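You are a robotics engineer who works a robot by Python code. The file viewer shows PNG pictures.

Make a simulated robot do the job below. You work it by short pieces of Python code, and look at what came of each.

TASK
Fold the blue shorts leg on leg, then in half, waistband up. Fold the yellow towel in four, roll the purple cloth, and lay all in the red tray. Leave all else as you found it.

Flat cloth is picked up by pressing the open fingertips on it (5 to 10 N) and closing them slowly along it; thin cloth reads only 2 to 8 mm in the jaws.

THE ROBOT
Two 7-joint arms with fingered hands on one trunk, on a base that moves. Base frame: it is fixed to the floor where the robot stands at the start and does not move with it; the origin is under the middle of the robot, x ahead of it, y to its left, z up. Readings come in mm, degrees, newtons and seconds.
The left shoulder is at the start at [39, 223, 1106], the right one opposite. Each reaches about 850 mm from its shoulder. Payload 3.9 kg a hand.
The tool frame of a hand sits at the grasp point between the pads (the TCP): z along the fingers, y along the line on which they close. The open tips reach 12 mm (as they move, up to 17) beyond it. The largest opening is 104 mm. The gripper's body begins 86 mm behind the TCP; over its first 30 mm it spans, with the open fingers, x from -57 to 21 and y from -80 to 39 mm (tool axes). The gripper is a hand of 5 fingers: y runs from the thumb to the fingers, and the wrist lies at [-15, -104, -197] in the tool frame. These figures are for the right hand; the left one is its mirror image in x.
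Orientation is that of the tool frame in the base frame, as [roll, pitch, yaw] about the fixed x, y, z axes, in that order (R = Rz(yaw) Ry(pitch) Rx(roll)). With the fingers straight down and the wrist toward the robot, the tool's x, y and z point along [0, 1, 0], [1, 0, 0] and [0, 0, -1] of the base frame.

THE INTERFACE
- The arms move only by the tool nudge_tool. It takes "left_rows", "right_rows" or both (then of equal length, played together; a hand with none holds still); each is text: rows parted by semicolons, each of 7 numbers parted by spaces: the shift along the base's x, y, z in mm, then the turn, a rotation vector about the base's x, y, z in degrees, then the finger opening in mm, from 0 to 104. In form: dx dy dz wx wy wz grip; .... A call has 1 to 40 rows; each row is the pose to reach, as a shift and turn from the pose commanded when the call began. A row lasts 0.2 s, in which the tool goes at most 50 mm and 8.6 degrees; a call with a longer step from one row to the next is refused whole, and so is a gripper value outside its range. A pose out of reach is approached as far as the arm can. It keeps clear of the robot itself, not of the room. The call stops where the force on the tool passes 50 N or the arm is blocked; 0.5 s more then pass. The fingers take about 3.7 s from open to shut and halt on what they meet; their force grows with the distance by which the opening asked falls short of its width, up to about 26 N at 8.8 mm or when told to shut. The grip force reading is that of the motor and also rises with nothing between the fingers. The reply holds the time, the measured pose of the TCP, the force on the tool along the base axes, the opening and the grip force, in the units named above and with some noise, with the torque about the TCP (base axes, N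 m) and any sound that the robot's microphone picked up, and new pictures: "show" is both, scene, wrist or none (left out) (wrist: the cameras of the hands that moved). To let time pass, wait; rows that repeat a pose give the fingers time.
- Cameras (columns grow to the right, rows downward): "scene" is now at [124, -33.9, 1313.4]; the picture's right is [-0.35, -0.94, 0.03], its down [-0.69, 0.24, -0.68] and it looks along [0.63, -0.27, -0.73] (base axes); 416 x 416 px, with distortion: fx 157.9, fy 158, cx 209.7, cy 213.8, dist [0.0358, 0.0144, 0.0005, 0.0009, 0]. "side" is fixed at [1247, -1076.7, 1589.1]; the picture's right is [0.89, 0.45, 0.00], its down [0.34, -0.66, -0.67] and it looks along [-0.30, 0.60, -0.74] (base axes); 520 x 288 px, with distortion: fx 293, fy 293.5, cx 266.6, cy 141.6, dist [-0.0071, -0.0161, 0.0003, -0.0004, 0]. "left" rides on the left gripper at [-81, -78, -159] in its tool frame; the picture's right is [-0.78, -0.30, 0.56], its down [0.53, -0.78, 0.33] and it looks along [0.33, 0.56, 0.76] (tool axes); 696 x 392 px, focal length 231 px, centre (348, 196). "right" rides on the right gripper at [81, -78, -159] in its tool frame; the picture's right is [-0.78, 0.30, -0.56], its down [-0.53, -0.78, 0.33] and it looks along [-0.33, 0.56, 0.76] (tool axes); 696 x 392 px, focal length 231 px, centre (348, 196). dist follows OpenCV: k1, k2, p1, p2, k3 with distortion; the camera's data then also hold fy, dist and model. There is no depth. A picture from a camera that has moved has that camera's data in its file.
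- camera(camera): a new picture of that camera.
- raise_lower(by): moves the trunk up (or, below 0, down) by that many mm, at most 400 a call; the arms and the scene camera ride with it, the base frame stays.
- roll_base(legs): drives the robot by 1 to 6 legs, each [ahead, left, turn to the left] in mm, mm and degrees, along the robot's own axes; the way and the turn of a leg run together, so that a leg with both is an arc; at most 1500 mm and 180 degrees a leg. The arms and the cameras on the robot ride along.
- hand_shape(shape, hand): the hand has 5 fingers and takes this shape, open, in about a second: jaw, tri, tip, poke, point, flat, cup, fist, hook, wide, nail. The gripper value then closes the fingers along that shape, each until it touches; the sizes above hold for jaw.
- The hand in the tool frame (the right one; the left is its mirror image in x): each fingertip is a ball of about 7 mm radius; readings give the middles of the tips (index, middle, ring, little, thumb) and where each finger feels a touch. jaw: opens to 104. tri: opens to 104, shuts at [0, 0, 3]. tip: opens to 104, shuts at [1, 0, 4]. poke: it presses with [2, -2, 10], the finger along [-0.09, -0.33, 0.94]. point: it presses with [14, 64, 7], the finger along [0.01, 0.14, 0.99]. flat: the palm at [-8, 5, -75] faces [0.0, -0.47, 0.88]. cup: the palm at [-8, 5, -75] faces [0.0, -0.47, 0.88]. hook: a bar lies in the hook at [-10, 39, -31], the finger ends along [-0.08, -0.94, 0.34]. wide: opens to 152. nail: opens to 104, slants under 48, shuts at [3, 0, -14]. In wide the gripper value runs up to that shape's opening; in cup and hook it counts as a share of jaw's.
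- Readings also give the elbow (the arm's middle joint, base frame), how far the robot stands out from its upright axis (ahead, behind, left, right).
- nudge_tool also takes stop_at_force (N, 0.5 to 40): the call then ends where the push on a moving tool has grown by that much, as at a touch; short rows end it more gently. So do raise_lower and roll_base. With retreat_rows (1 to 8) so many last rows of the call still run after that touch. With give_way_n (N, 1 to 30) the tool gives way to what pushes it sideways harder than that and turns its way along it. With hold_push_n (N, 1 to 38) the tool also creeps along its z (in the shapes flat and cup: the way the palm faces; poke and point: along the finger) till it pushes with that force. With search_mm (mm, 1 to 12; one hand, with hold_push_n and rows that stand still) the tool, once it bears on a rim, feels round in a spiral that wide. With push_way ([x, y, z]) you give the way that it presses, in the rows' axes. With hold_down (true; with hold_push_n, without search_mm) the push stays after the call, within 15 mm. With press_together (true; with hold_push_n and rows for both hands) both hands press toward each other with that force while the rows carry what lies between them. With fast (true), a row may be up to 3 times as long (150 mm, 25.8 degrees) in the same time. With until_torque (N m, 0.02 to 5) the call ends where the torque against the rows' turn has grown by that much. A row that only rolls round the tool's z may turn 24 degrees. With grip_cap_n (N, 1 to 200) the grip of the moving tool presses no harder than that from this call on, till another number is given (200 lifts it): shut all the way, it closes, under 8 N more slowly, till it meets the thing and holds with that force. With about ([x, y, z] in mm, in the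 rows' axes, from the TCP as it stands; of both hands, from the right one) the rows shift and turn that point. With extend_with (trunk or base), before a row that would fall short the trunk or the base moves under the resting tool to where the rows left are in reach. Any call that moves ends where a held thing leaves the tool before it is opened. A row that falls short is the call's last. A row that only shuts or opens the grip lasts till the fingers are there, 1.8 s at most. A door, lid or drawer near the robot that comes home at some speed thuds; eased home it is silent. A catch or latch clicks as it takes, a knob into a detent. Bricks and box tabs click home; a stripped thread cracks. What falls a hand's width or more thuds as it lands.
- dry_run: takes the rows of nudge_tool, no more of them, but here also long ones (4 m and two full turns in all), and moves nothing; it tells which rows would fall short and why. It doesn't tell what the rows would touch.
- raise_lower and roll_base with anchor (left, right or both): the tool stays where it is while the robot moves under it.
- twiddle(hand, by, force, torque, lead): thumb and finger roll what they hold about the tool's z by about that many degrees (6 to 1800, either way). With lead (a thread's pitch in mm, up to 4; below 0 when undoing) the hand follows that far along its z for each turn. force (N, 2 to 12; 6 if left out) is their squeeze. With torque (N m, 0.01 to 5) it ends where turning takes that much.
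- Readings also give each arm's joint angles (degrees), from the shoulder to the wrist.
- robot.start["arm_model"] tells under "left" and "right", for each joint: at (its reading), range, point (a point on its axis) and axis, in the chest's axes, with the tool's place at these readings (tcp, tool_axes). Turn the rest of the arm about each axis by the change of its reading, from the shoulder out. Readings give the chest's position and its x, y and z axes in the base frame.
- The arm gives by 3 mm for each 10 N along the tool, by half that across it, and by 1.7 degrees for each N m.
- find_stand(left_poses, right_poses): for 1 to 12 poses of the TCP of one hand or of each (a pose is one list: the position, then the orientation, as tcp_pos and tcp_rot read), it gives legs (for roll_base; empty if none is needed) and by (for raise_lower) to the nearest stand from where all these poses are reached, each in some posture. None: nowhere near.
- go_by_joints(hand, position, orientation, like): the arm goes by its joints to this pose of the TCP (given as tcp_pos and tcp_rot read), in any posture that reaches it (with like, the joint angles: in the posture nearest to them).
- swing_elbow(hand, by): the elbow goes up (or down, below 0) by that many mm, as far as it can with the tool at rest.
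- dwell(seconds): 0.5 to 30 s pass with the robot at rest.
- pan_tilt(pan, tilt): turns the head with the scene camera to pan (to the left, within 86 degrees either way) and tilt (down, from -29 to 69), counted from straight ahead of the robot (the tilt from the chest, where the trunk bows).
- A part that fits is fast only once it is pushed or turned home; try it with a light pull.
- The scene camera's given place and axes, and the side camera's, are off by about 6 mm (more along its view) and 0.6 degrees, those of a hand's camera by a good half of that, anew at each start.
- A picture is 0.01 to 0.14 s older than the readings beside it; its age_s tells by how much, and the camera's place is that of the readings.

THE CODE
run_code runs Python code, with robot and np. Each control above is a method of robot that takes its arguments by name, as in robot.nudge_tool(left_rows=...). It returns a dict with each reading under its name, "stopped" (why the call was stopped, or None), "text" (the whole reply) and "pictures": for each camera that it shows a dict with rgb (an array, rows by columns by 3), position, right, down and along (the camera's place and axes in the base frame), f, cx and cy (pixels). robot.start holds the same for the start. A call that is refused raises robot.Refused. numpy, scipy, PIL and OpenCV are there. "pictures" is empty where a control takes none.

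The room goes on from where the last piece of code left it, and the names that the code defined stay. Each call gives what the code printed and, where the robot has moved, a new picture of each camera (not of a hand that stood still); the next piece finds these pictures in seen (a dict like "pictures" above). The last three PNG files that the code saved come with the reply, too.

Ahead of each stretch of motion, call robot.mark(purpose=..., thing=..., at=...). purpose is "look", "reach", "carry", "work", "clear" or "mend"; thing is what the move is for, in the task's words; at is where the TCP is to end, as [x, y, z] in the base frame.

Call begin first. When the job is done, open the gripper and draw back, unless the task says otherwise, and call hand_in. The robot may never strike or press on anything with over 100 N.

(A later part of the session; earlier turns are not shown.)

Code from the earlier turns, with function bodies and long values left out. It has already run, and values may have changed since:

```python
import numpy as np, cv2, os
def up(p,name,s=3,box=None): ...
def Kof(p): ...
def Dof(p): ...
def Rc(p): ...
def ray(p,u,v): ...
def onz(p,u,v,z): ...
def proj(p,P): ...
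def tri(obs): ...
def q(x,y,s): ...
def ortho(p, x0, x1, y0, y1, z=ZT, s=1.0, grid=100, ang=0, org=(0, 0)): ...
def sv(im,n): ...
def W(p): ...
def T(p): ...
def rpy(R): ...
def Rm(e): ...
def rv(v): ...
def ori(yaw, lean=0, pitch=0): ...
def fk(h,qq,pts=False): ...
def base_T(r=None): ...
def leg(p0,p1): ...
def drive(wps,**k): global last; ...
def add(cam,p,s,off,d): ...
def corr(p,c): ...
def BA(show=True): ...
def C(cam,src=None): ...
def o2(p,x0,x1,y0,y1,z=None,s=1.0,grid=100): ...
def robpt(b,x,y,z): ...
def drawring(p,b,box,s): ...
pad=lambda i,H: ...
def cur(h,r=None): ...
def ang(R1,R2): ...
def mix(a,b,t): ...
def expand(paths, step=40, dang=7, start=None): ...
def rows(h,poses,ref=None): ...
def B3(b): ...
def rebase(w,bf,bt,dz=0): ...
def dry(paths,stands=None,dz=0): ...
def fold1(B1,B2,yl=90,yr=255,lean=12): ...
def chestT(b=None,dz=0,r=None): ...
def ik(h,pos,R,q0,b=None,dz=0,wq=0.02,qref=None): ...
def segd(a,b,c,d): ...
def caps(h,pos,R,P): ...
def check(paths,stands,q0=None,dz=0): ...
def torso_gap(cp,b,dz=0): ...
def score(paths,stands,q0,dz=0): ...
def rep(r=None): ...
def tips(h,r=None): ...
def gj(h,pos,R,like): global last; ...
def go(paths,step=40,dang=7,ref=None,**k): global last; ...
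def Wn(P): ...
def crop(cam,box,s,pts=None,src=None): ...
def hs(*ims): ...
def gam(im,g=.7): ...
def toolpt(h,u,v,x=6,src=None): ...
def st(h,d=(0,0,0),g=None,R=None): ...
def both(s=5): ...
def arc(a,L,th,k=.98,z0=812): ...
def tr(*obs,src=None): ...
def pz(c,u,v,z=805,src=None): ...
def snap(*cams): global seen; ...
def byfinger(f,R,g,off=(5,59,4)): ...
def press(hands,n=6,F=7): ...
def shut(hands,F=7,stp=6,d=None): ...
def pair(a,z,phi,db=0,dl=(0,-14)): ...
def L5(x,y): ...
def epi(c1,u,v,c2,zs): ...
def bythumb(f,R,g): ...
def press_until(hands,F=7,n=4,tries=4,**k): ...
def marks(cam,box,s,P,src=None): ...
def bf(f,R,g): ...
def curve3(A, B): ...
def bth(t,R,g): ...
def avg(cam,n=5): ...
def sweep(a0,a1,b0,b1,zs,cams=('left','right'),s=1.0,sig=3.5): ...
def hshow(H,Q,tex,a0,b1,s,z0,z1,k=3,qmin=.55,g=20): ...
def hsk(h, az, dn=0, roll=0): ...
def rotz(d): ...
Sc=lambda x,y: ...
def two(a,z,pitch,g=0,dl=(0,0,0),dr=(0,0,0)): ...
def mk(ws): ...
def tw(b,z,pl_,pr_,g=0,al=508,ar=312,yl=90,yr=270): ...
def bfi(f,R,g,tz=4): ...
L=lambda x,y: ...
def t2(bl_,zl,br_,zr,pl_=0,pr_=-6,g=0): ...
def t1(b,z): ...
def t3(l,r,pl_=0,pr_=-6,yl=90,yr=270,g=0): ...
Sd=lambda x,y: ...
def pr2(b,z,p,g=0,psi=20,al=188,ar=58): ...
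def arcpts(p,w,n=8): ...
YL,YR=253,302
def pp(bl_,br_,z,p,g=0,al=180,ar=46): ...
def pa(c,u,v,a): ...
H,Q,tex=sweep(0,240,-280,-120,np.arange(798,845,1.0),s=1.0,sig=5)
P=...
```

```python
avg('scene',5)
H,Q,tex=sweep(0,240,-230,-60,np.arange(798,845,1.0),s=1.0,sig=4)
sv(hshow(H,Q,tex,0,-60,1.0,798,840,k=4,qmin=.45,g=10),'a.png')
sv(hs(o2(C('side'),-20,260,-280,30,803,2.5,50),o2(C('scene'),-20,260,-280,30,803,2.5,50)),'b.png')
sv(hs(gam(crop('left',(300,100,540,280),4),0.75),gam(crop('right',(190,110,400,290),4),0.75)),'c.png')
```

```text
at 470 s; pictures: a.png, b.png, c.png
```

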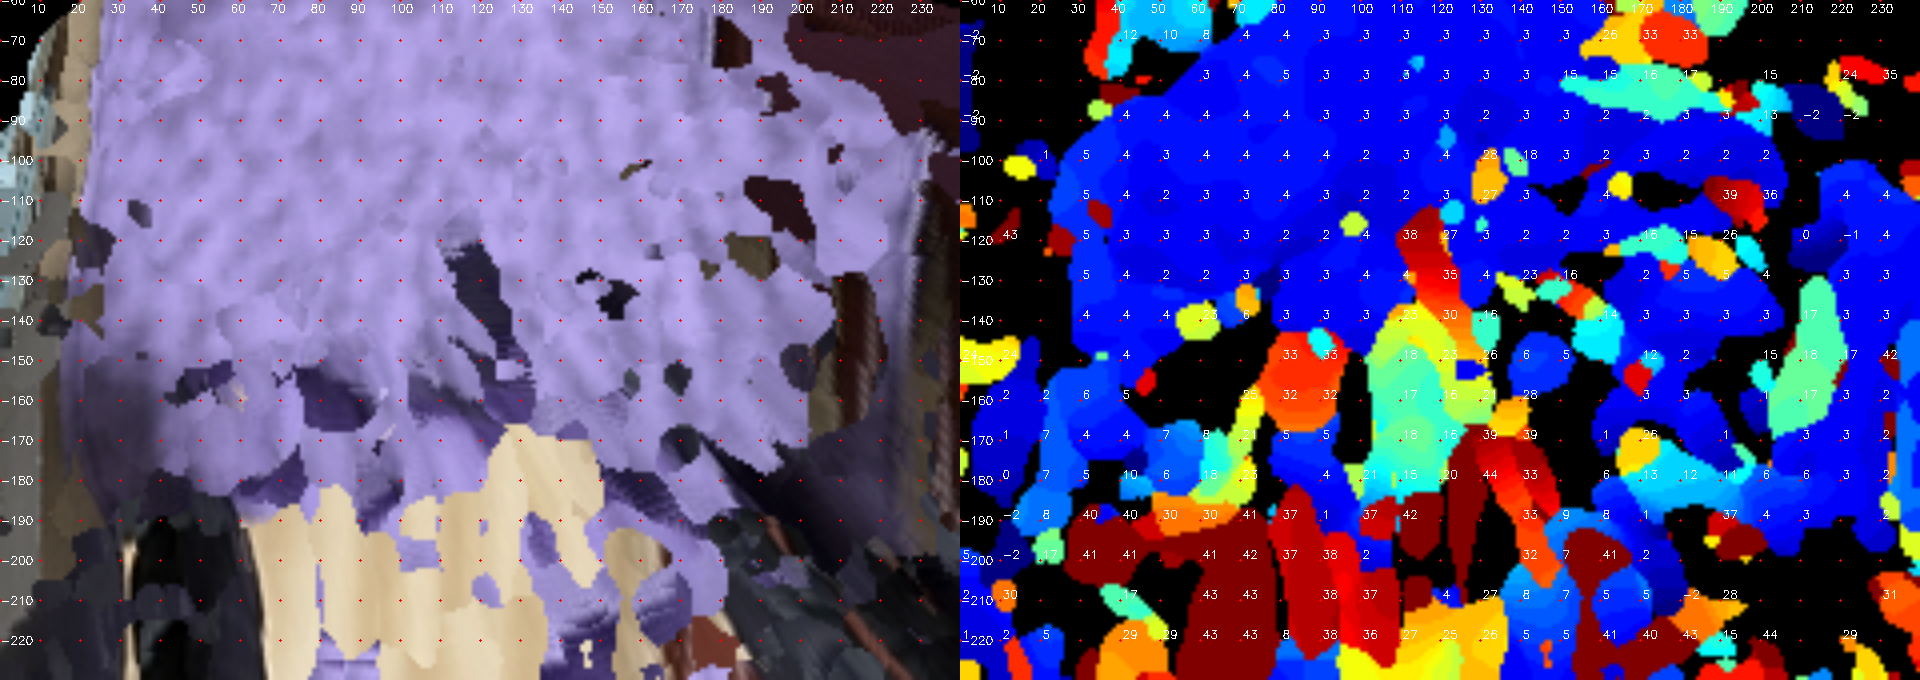

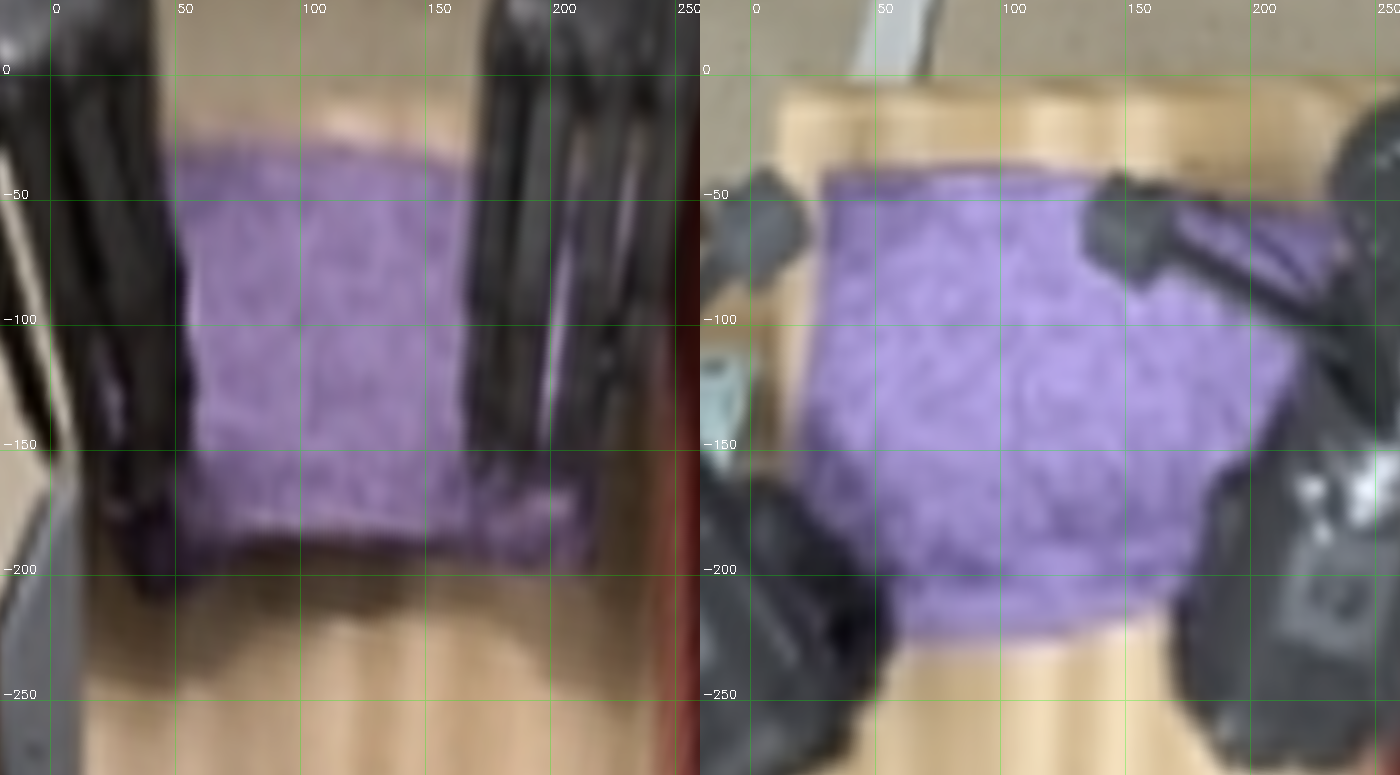

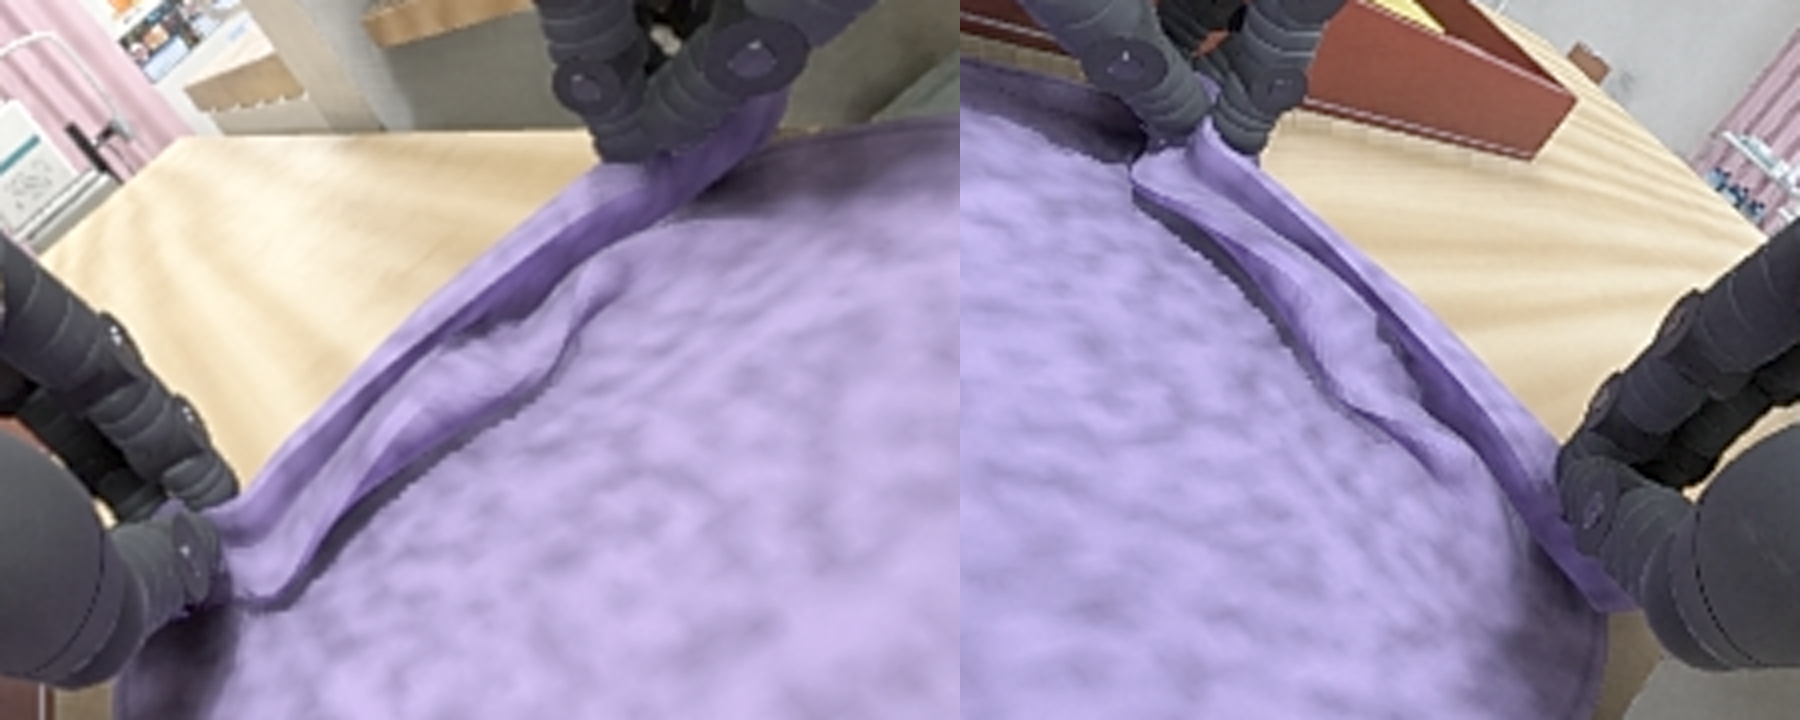

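```python
Lc=lambda L:[('left',300+u/4,100+v/4) for u,v in L]
Rc=lambda L:[('right',190+(u-960)/4,110+v/4) for u,v in L]
print('lip')
curve3(Lc([(270,600),(330,525),(400,468),(480,415),(545,370),(590,290)]),Rc([(1135,170),(1135,190),(1200,240),(1280,315),(1330,380),(1390,420),(1440,470),(1480,500)]))
print('edge')
curve3(Lc([(245,520),(300,460),(380,375),(470,295),(560,232),(630,200)]),Rc([(1205,120),(1260,185),(1330,245),(1400,320),(1470,400),(1540,480),(1590,560)]))
print('top')
curve3(Lc([(260,490),(300,440),(380,350),(470,265),(560,190)]),Rc([(1215,120),(1270,175),(1330,225),(1400,290),(1470,360),(1555,445)]))
```

```text
lip
Traceback (most recent call last):
  File "code29", line 3, in tr
    X,e=tri([(C(c,src),u,v) for c,u,v in obs]);return T(X).round(1),e
              ~^^^^^^^
  File "code12", line 4, in C
    p=(src or seen)[cam]; return corr(p,CAL[cam])
                                 ~~~~^^^^^^^^^^^^
  File "code11", line 20, in corr
    R=Rc(p);p2=dict(p);p2['position']=np.array(p['position'])+R@c[:3];R2=R@rv(c[3:])
  File "code182", line 2, in <lambda>
    Rc=lambda L:[('right',190+(u-960)/4,110+v/4) for u,v in L]
                                                     ^^^
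ValueError: too many values to unpack (expected 2)
at 470 s; pictures: none, as the robot has not moved
```

```python
def Rc(p): return np.stack([np.array(p['right'],float),np.array(p['down'],float),np.array(p['along'],float)],1)
def obsc(cam,x0,y0,s,L,off=0): return [(cam,x0+(u-off+.5)/s-.5,y0+(v+.5)/s-.5) for u,v in L]
oL=lambda L:obsc('left',300,100,4,L);oR=lambda L:obsc('right',190,110,4,L,960)
print('lip')
curve3(oL([(270,600),(330,525),(400,468),(480,415),(545,370),(590,290)]),oR([(1135,170),(1135,190),(1200,240),(1280,315),(1330,380),(1390,420),(1440,470),(1480,500)]))
print('edge')
curve3(oL([(245,520),(300,460),(380,375),(470,295),(560,232),(630,200)]),oR([(1205,120),(1260,185),(1330,245),(1400,320),(1470,400),(1540,480),(1590,560)]))
print('top')
curve3(oL([(260,490),(300,440),(380,350),(470,265),(560,190)]),oR([(1215,120),(1270,175),(1330,225),(1400,290),(1470,360),(1555,445)]))
```

```text
lip
(array([ 197.8, -305.2,  733.5]), [0.0, 0.0])
(array([ 154.9, -148.6,  826. ]), [1.7, 1.7])
(array([ 118.9, -471.4,  649.2]), [1.1, 1.1])
(array([ 107.1, -232.3,  778.9]), [0.0, 0.0])
(array([ 119.2, -106.6,  848.8]), [0.0, 0.0])
(array([111.6, -98.2, 856. ]), [1.7, 1.7])
edge
(array([ 236.6, -737.6,  560.9]), [0.2, 0.2])
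(array([ 152. , -170. ,  831.8]), [0.0, 0.0])
(array([ 133.3, -130.9,  851.6]), [0.5, 0.5])
(array([ 119.5, -113.8,  859.7]), [0.6, 0.6])
(array([ 109.1, -103.6,  863.6]), [0.0, 0.0])
(array([  60.2, -190.6,  820.1]), [0.0, 0.0])
top
(array([ 161.9, -168.2,  834.2]), [1.0, 1.0])
(array([ 149.7, -189.6,  826.5]), [0.0, 0.0])
(array([ 125.7, -171.3,  837.2]), [1.2, 1.2])
(array([ 117.3, -113. ,  862.2]), [1.5, 1.5])
(array([  99.3, -120.9,  859.5]), [1.2, 1.2])
at 470 s; pictures: none, as the robot has not moved
```

```python
robot.mark(purpose='mend',thing='purple cloth',at=W([180,-174,870]).tolist())
P=mk([pp(-177,-177,842,-36,0,180,44),pp(-176,-176,857,-36,0,180,43),pp(-174,-174,870,-36,0,180,43)])
go(P);rep();print(tips('left'),tips('right'))
avg('left',3);avg('right',3);avg('side',4);avg('scene',4)
sv(hs(gam(crop('left',(240,40,696,392),2),.8),gam(crop('right',(60,30,516,382),2),.8)),'a.png')
sv(hs(gam(crop('side',(170,50,270,130),9),.7),crop('scene',(175,185,255,255),10)),'b.png')
```

```text
t 471.0 stopped: None base [119.9 378.2 -88.9] chest z 1214.6
left [ 179.9 -173.8  870.3] y [-0.23 -0.78  0.59] z [-0.17 -0.56 -0.81] F [-1.  -0.1  0. ] w 1.5 gf 26.3 q [36, 30, -62, 99, -19, -42, 69]
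right [  42.4 -174.3  870.4] y [ 0.43 -0.68  0.59] z [ 0.31 -0.5  -0.81] F [ 1.3  0.5 -0.3] w 0.0 gf 26.3 q [36, 40, -60, 98, -4, -21, 57]
  * left joints allow a turn about the tool's z of : [320.0, -90.0]
  * right joints allow a turn about the tool's z of : [100.0, -300.0]
[[ 173.5 -182.   872.9]
 [ 188.4 -187.8  872.6]
 [ 205.7 -184.4  872. ]
 [ 220.7 -183.   883. ]
 [ 183.7 -173.4  868.7]] [[  52.3 -180.8  872.4]
 [  38.9 -189.4  871.1]
 [  19.4 -190.5  871.6]
 [   3.5 -193.8  883.5]
 [  45.3 -175.2  874. ]]
at 471 s; pictures: scene, right, left, side, a.png, b.png
```

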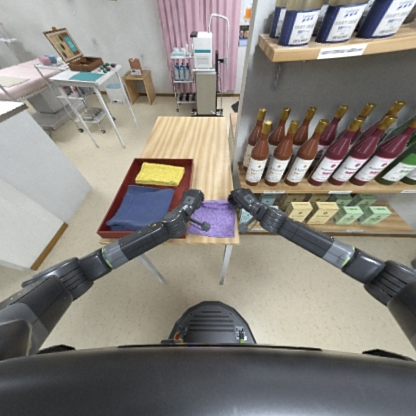

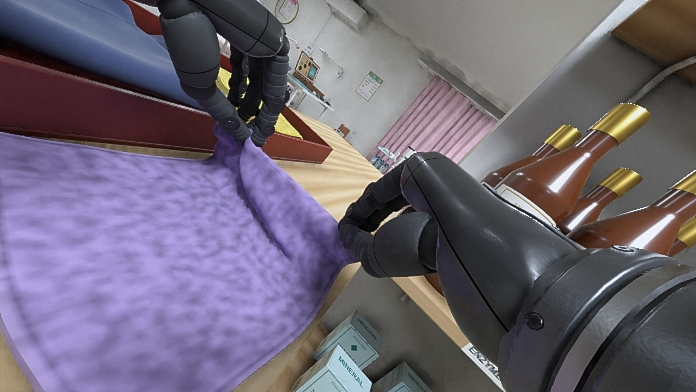

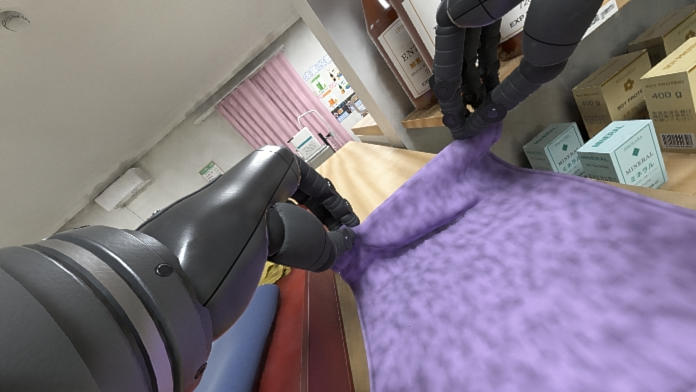

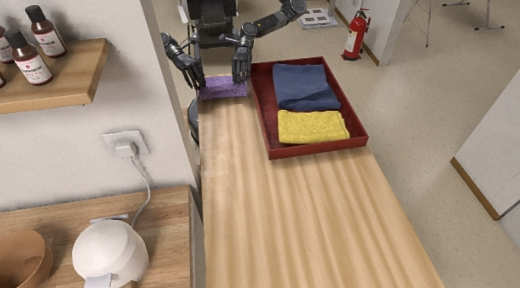

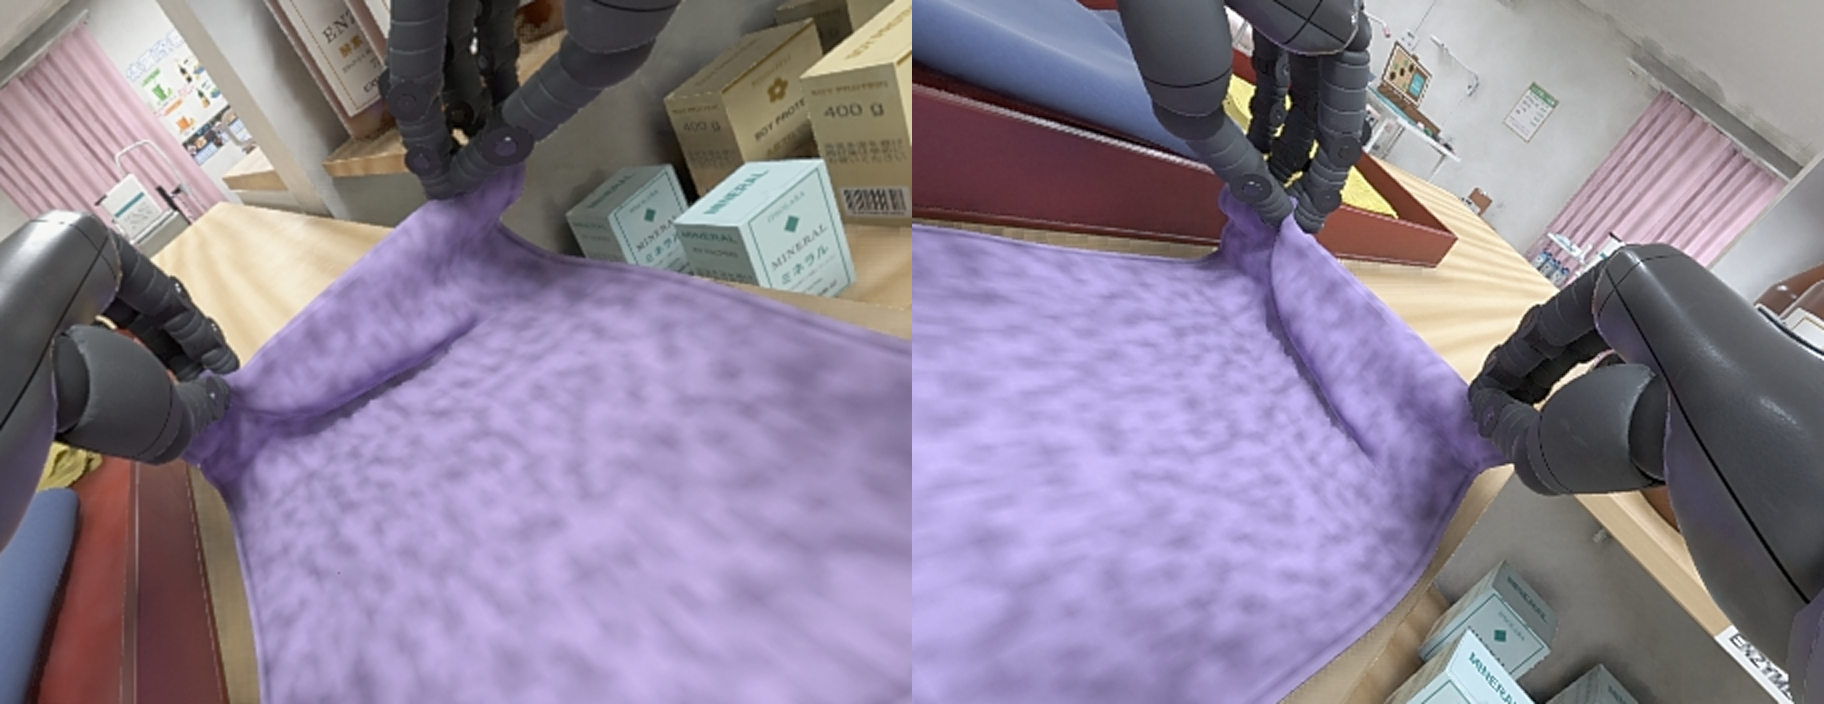

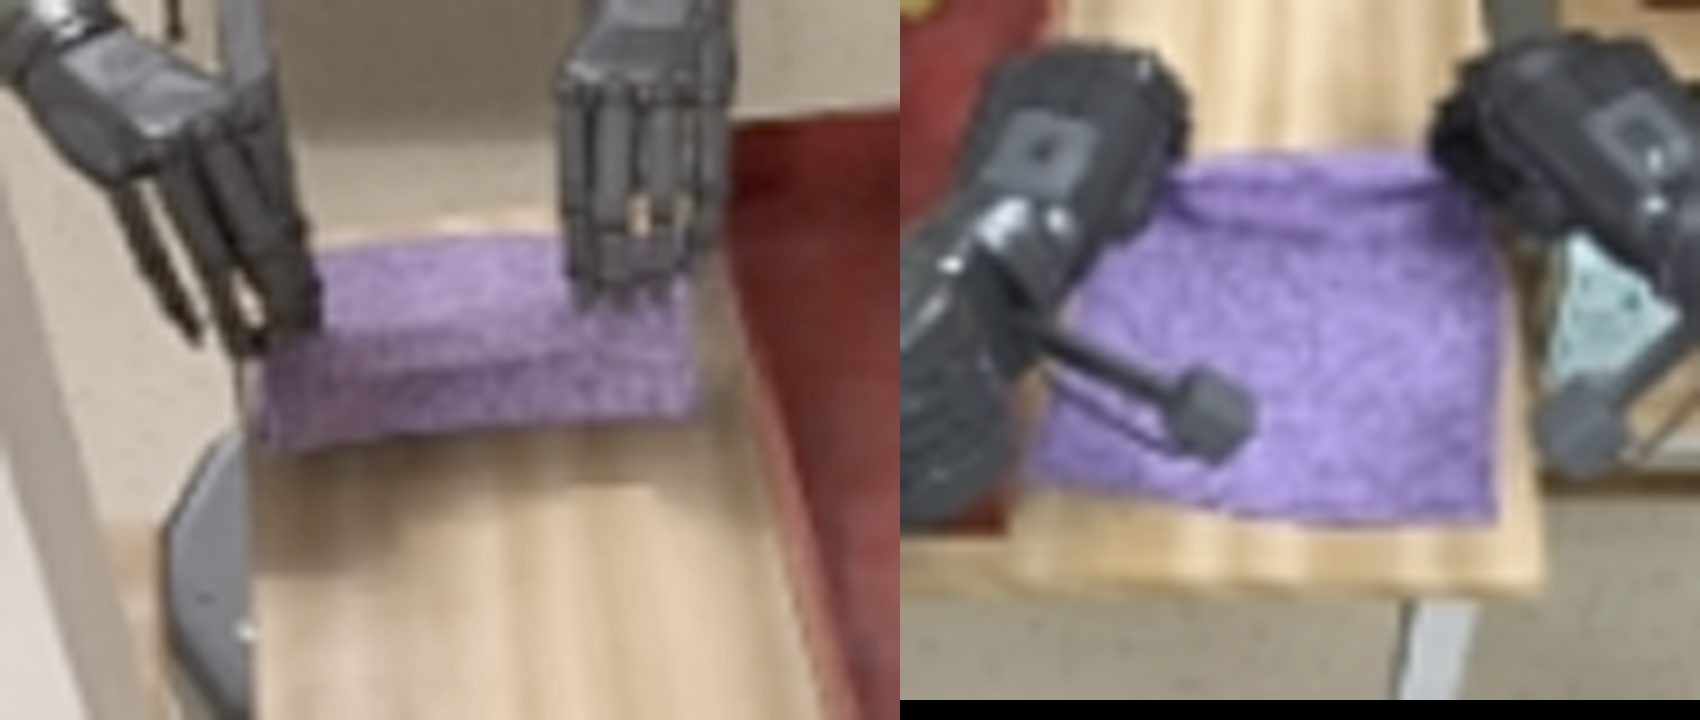

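```python
robot.mark(purpose='work',thing='purple cloth',at=W([180,-184,829]).tolist())
P=mk([pp(-174,-170,858,-36,0,180,42),pp(-178,-171,845,-36,0,180,41),pp(-182,-173,835,-37,0,180,41),pp(-184,-175,829,-38,0,180,41)])
go(P);rep();print(tips('left'),tips('right'))
avg('left',3);avg('right',3);avg('side',4);avg('scene',4)
sv(hs(gam(crop('left',(240,40,696,392),2),.8),gam(crop('right',(60,30,516,382),2),.8)),'a.png')
sv(hs(gam(o2(C('side'),-20,260,-280,30,812,2.5,50),.7),o2(C('scene'),-20,260,-280,30,812,2.5,50)),'b.png')
```

```text
t 472.2 stopped: None base [119.9 378.2 -88.9] chest z 1214.7
left [ 179.7 -184.1  829.6] y [-0.23 -0.75  0.62] z [-0.18 -0.59 -0.79] F [-1.2  0.4  1.2] w 1.5 gf 26.1 q [30, 26, -59, 90, -31, -34, 74]
right [  41.5 -175.5  829.4] y [ 0.42 -0.67  0.61] z [ 0.33 -0.52 -0.79] F [1.4 0.3 0.2] w 0.0 gf 26.8 q [29, 35, -54, 90, -11, -13, 57]
  * left joints allow a turn about the tool's z of : [310.0, -80.0]
  * right joints allow a turn about the tool's z of : [80.0, -290.0]
[[ 173.3 -192.2  832.6]
 [ 188.2 -198.   832.4]
 [ 205.5 -194.8  831.5]
 [ 220.6 -193.   842.3]
 [ 183.5 -183.8  828. ]] [[  51.3 -181.8  831.7]
 [  38.  -190.6  830.3]
 [  18.5 -191.8  830.4]
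 [   2.3 -195.   841.9]
 [  44.3 -176.3  833.1]]
at 472 s; pictures: scene, right, left, side, a.png, b.png
```

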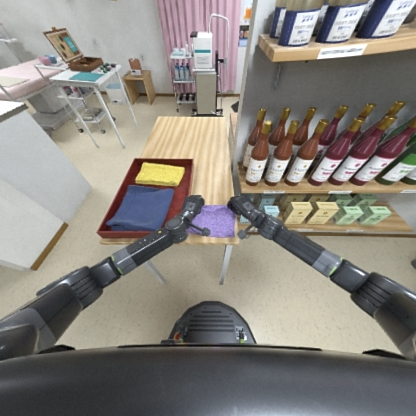

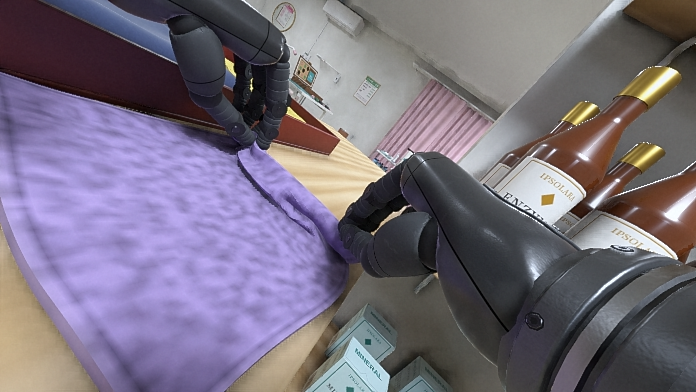

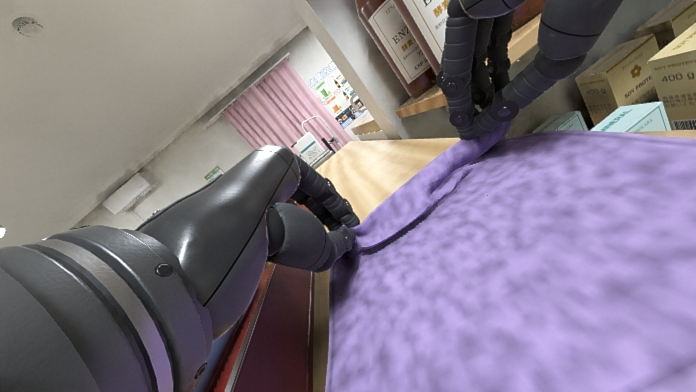

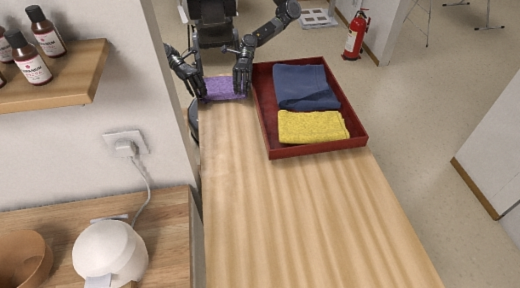

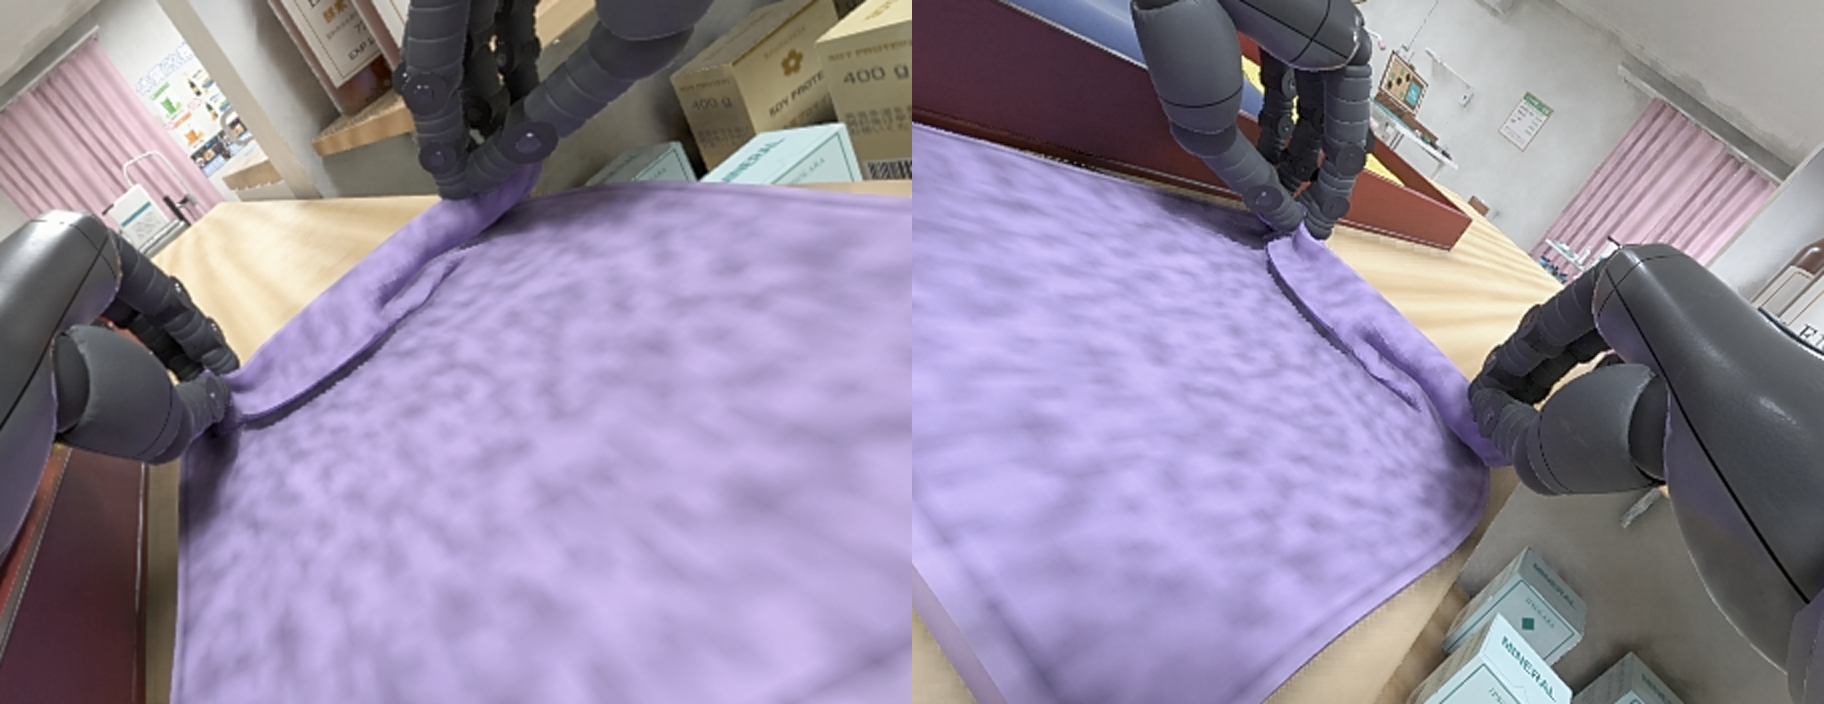

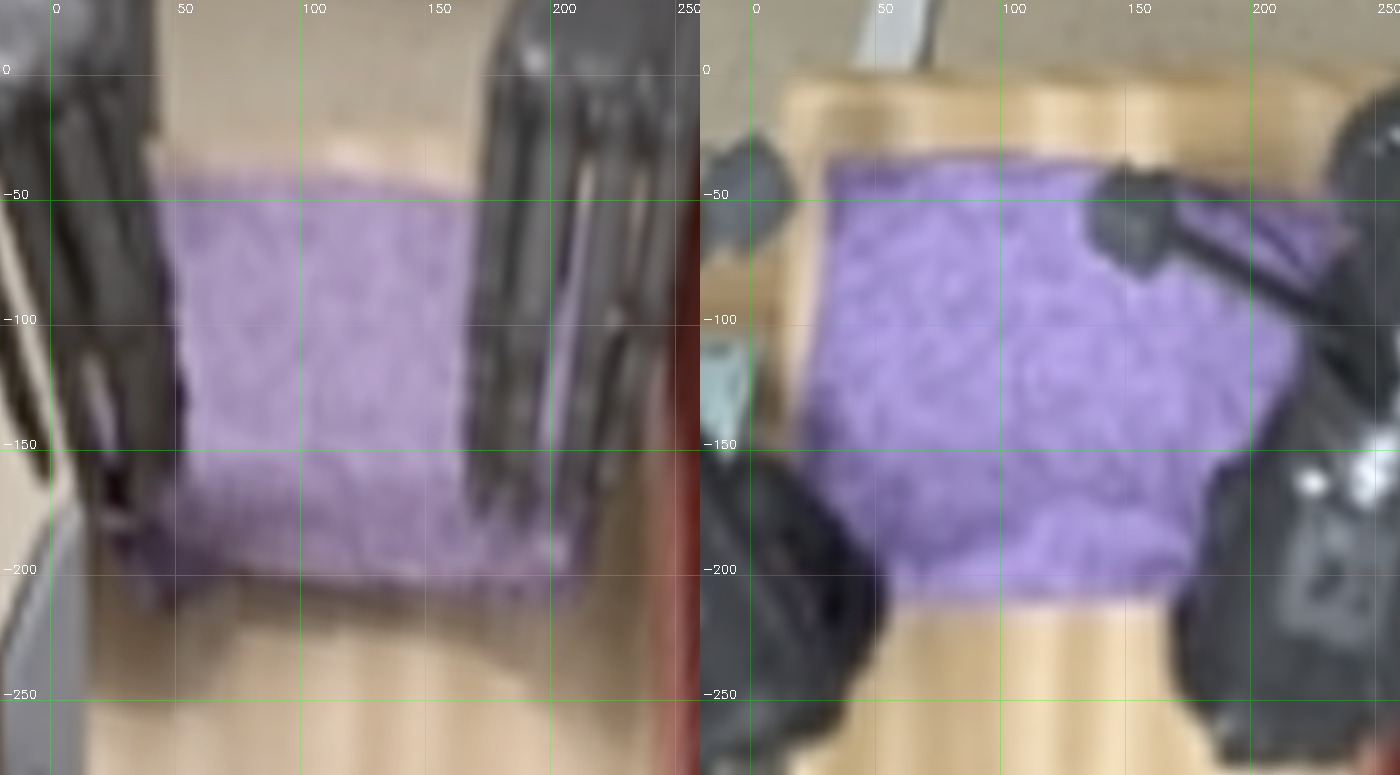

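```python
robot.mark(purpose='mend',thing='purple cloth',at=W([179,-196,848]).tolist())
L=lambda b,z,p,g,a=180:(np.array([a,b,z],float),ori(YL,0,p),g)
Rr_=lambda b,z,p,g,a=44:(np.array([a,b,z],float),ori(YR,0,p),g)
P={'left':[L(-184,830,-37,10),L(-184,831,-35,18),L(-185,834,-32,26),L(-188,840,-27,32),L(-192,846,-22,36),L(-196,849,-18,36)]}
go(P);rep();print(tips('left'),tips('right'))
avg('left',3);avg('right',3);avg('side',4);avg('scene',4)
sv(hs(gam(crop('left',(240,40,696,392),2),.8),gam(crop('right',(60,30,516,382),2),.8)),'a.png')
sv(hs(gam(o2(C('side'),-20,260,-280,30,812,2.5,50),.7),o2(C('scene'),-20,260,-280,30,812,2.5,50)),'b.png')
```

```text
t 473.9 stopped: None base [119.9 378.2 -88.9] chest z 1214.7
left [ 180.4 -197.   848.6] y [-0.28 -0.91  0.31] z [-0.1  -0.29 -0.95] F [0.8 0.2 0.4] w 35.5 gf 0.1 q [50, 27, -70, 90, 13, -48, 55]
right [  41.1 -175.3  829.3] y [ 0.42 -0.67  0.61] z [ 0.33 -0.52 -0.79] F [-0.6  0.4  0.1] w 0.0 gf 25.7 q [29, 35, -54, 90, -11, -13, 57]
  * left joints allow a turn about the tool's z of : [40.0, -150.0]
[[ 167.2 -220.   852.4]
 [ 183.1 -224.6  852. ]
 [ 199.8 -227.9  855.8]
 [ 215.1 -231.5  869.3]
 [ 187.2 -173.8  837.8]] [[  50.9 -181.6  831.6]
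 [  37.6 -190.4  830.2]
 [  18.1 -191.6  830.3]
 [   1.9 -194.8  841.8]
 [  43.9 -176.1  833. ]]
at 474 s; pictures: scene, left, side, a.png, b.png
```

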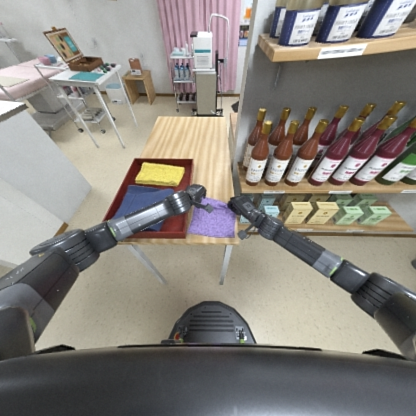

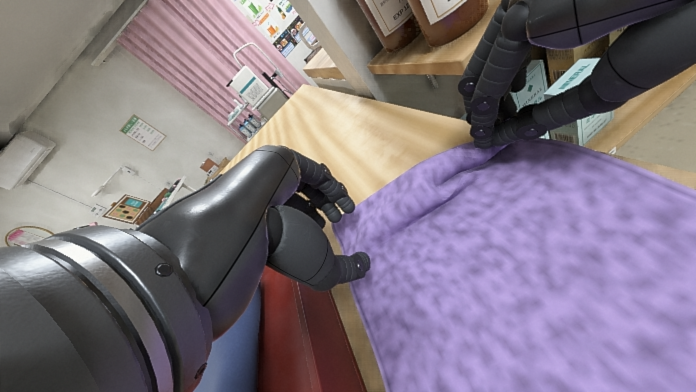

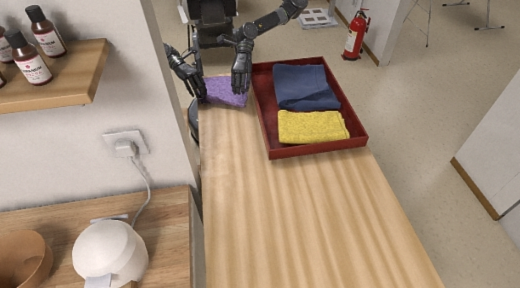

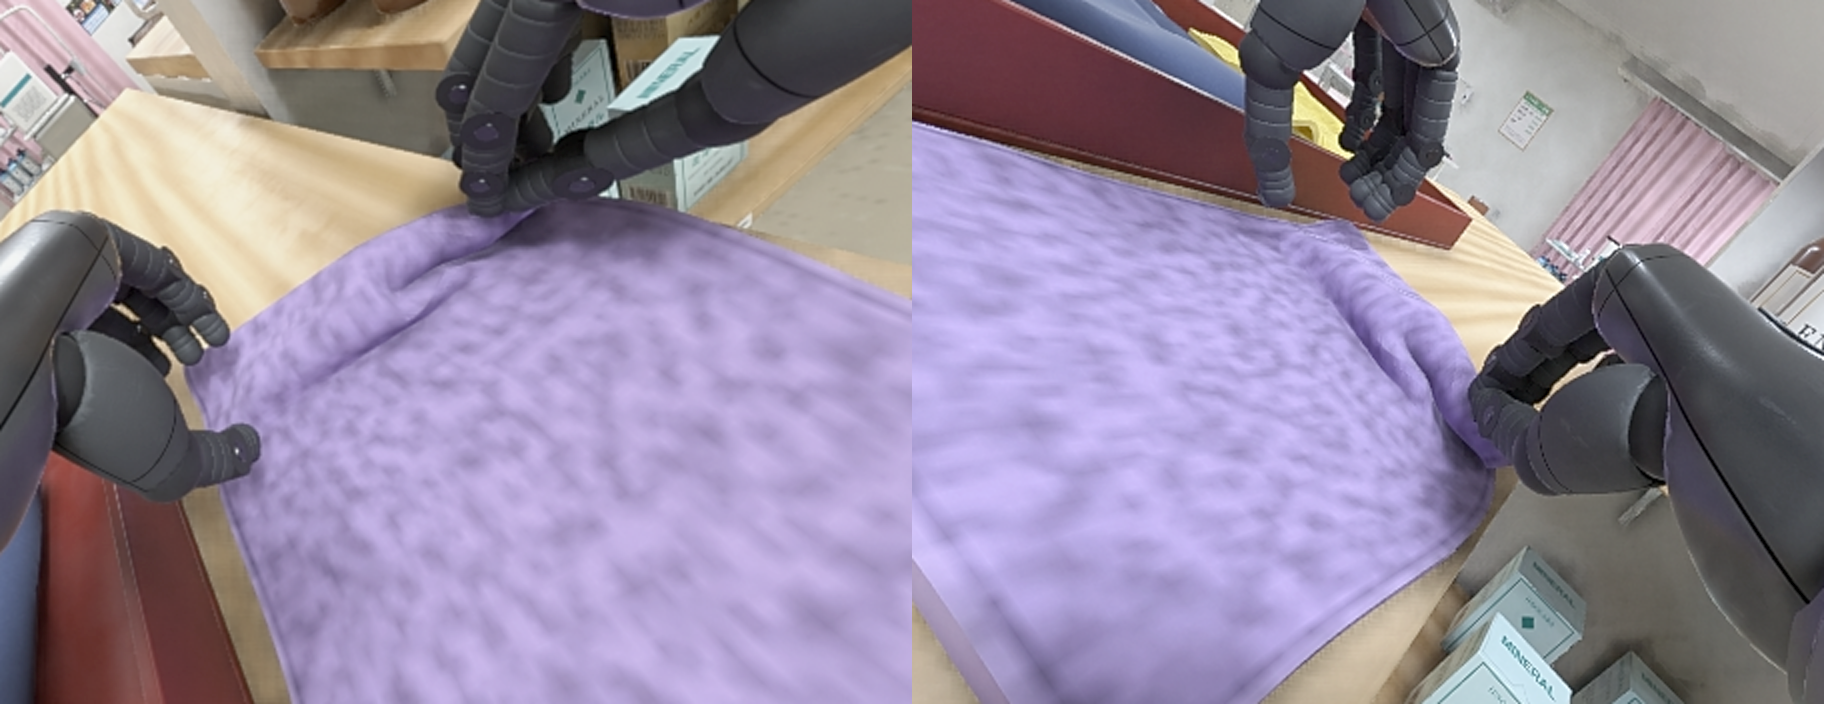

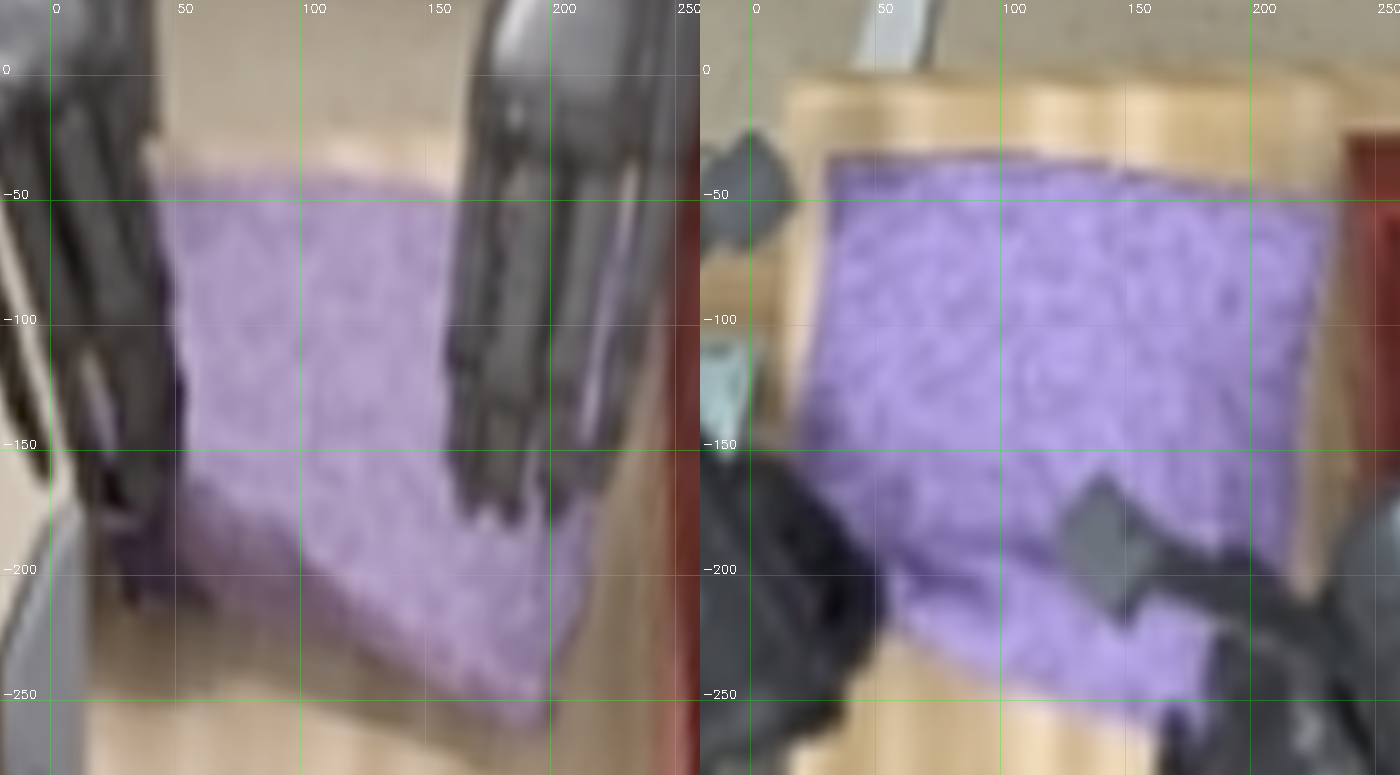

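```python
avg('left',5);avg('right',5)
H,Q,tex=sweep(20,230,-285,-150,np.arange(798,840,1.0),s=1.0,sig=5)
sv(hshow(H,Q,tex,20,-150,1.0,798,835,k=4,qmin=.4,g=10),'a.png')
sv(hs(gam(crop('left',(310,130,510,290),4),0.8),gam(crop('right',(210,120,370,240),6),0.8)),'b.png')
sv(gam(crop('side',(190,70,260,120),14),.7),'c.png')
```

```text
at 474 s; pictures: a.png, b.png, c.png
```

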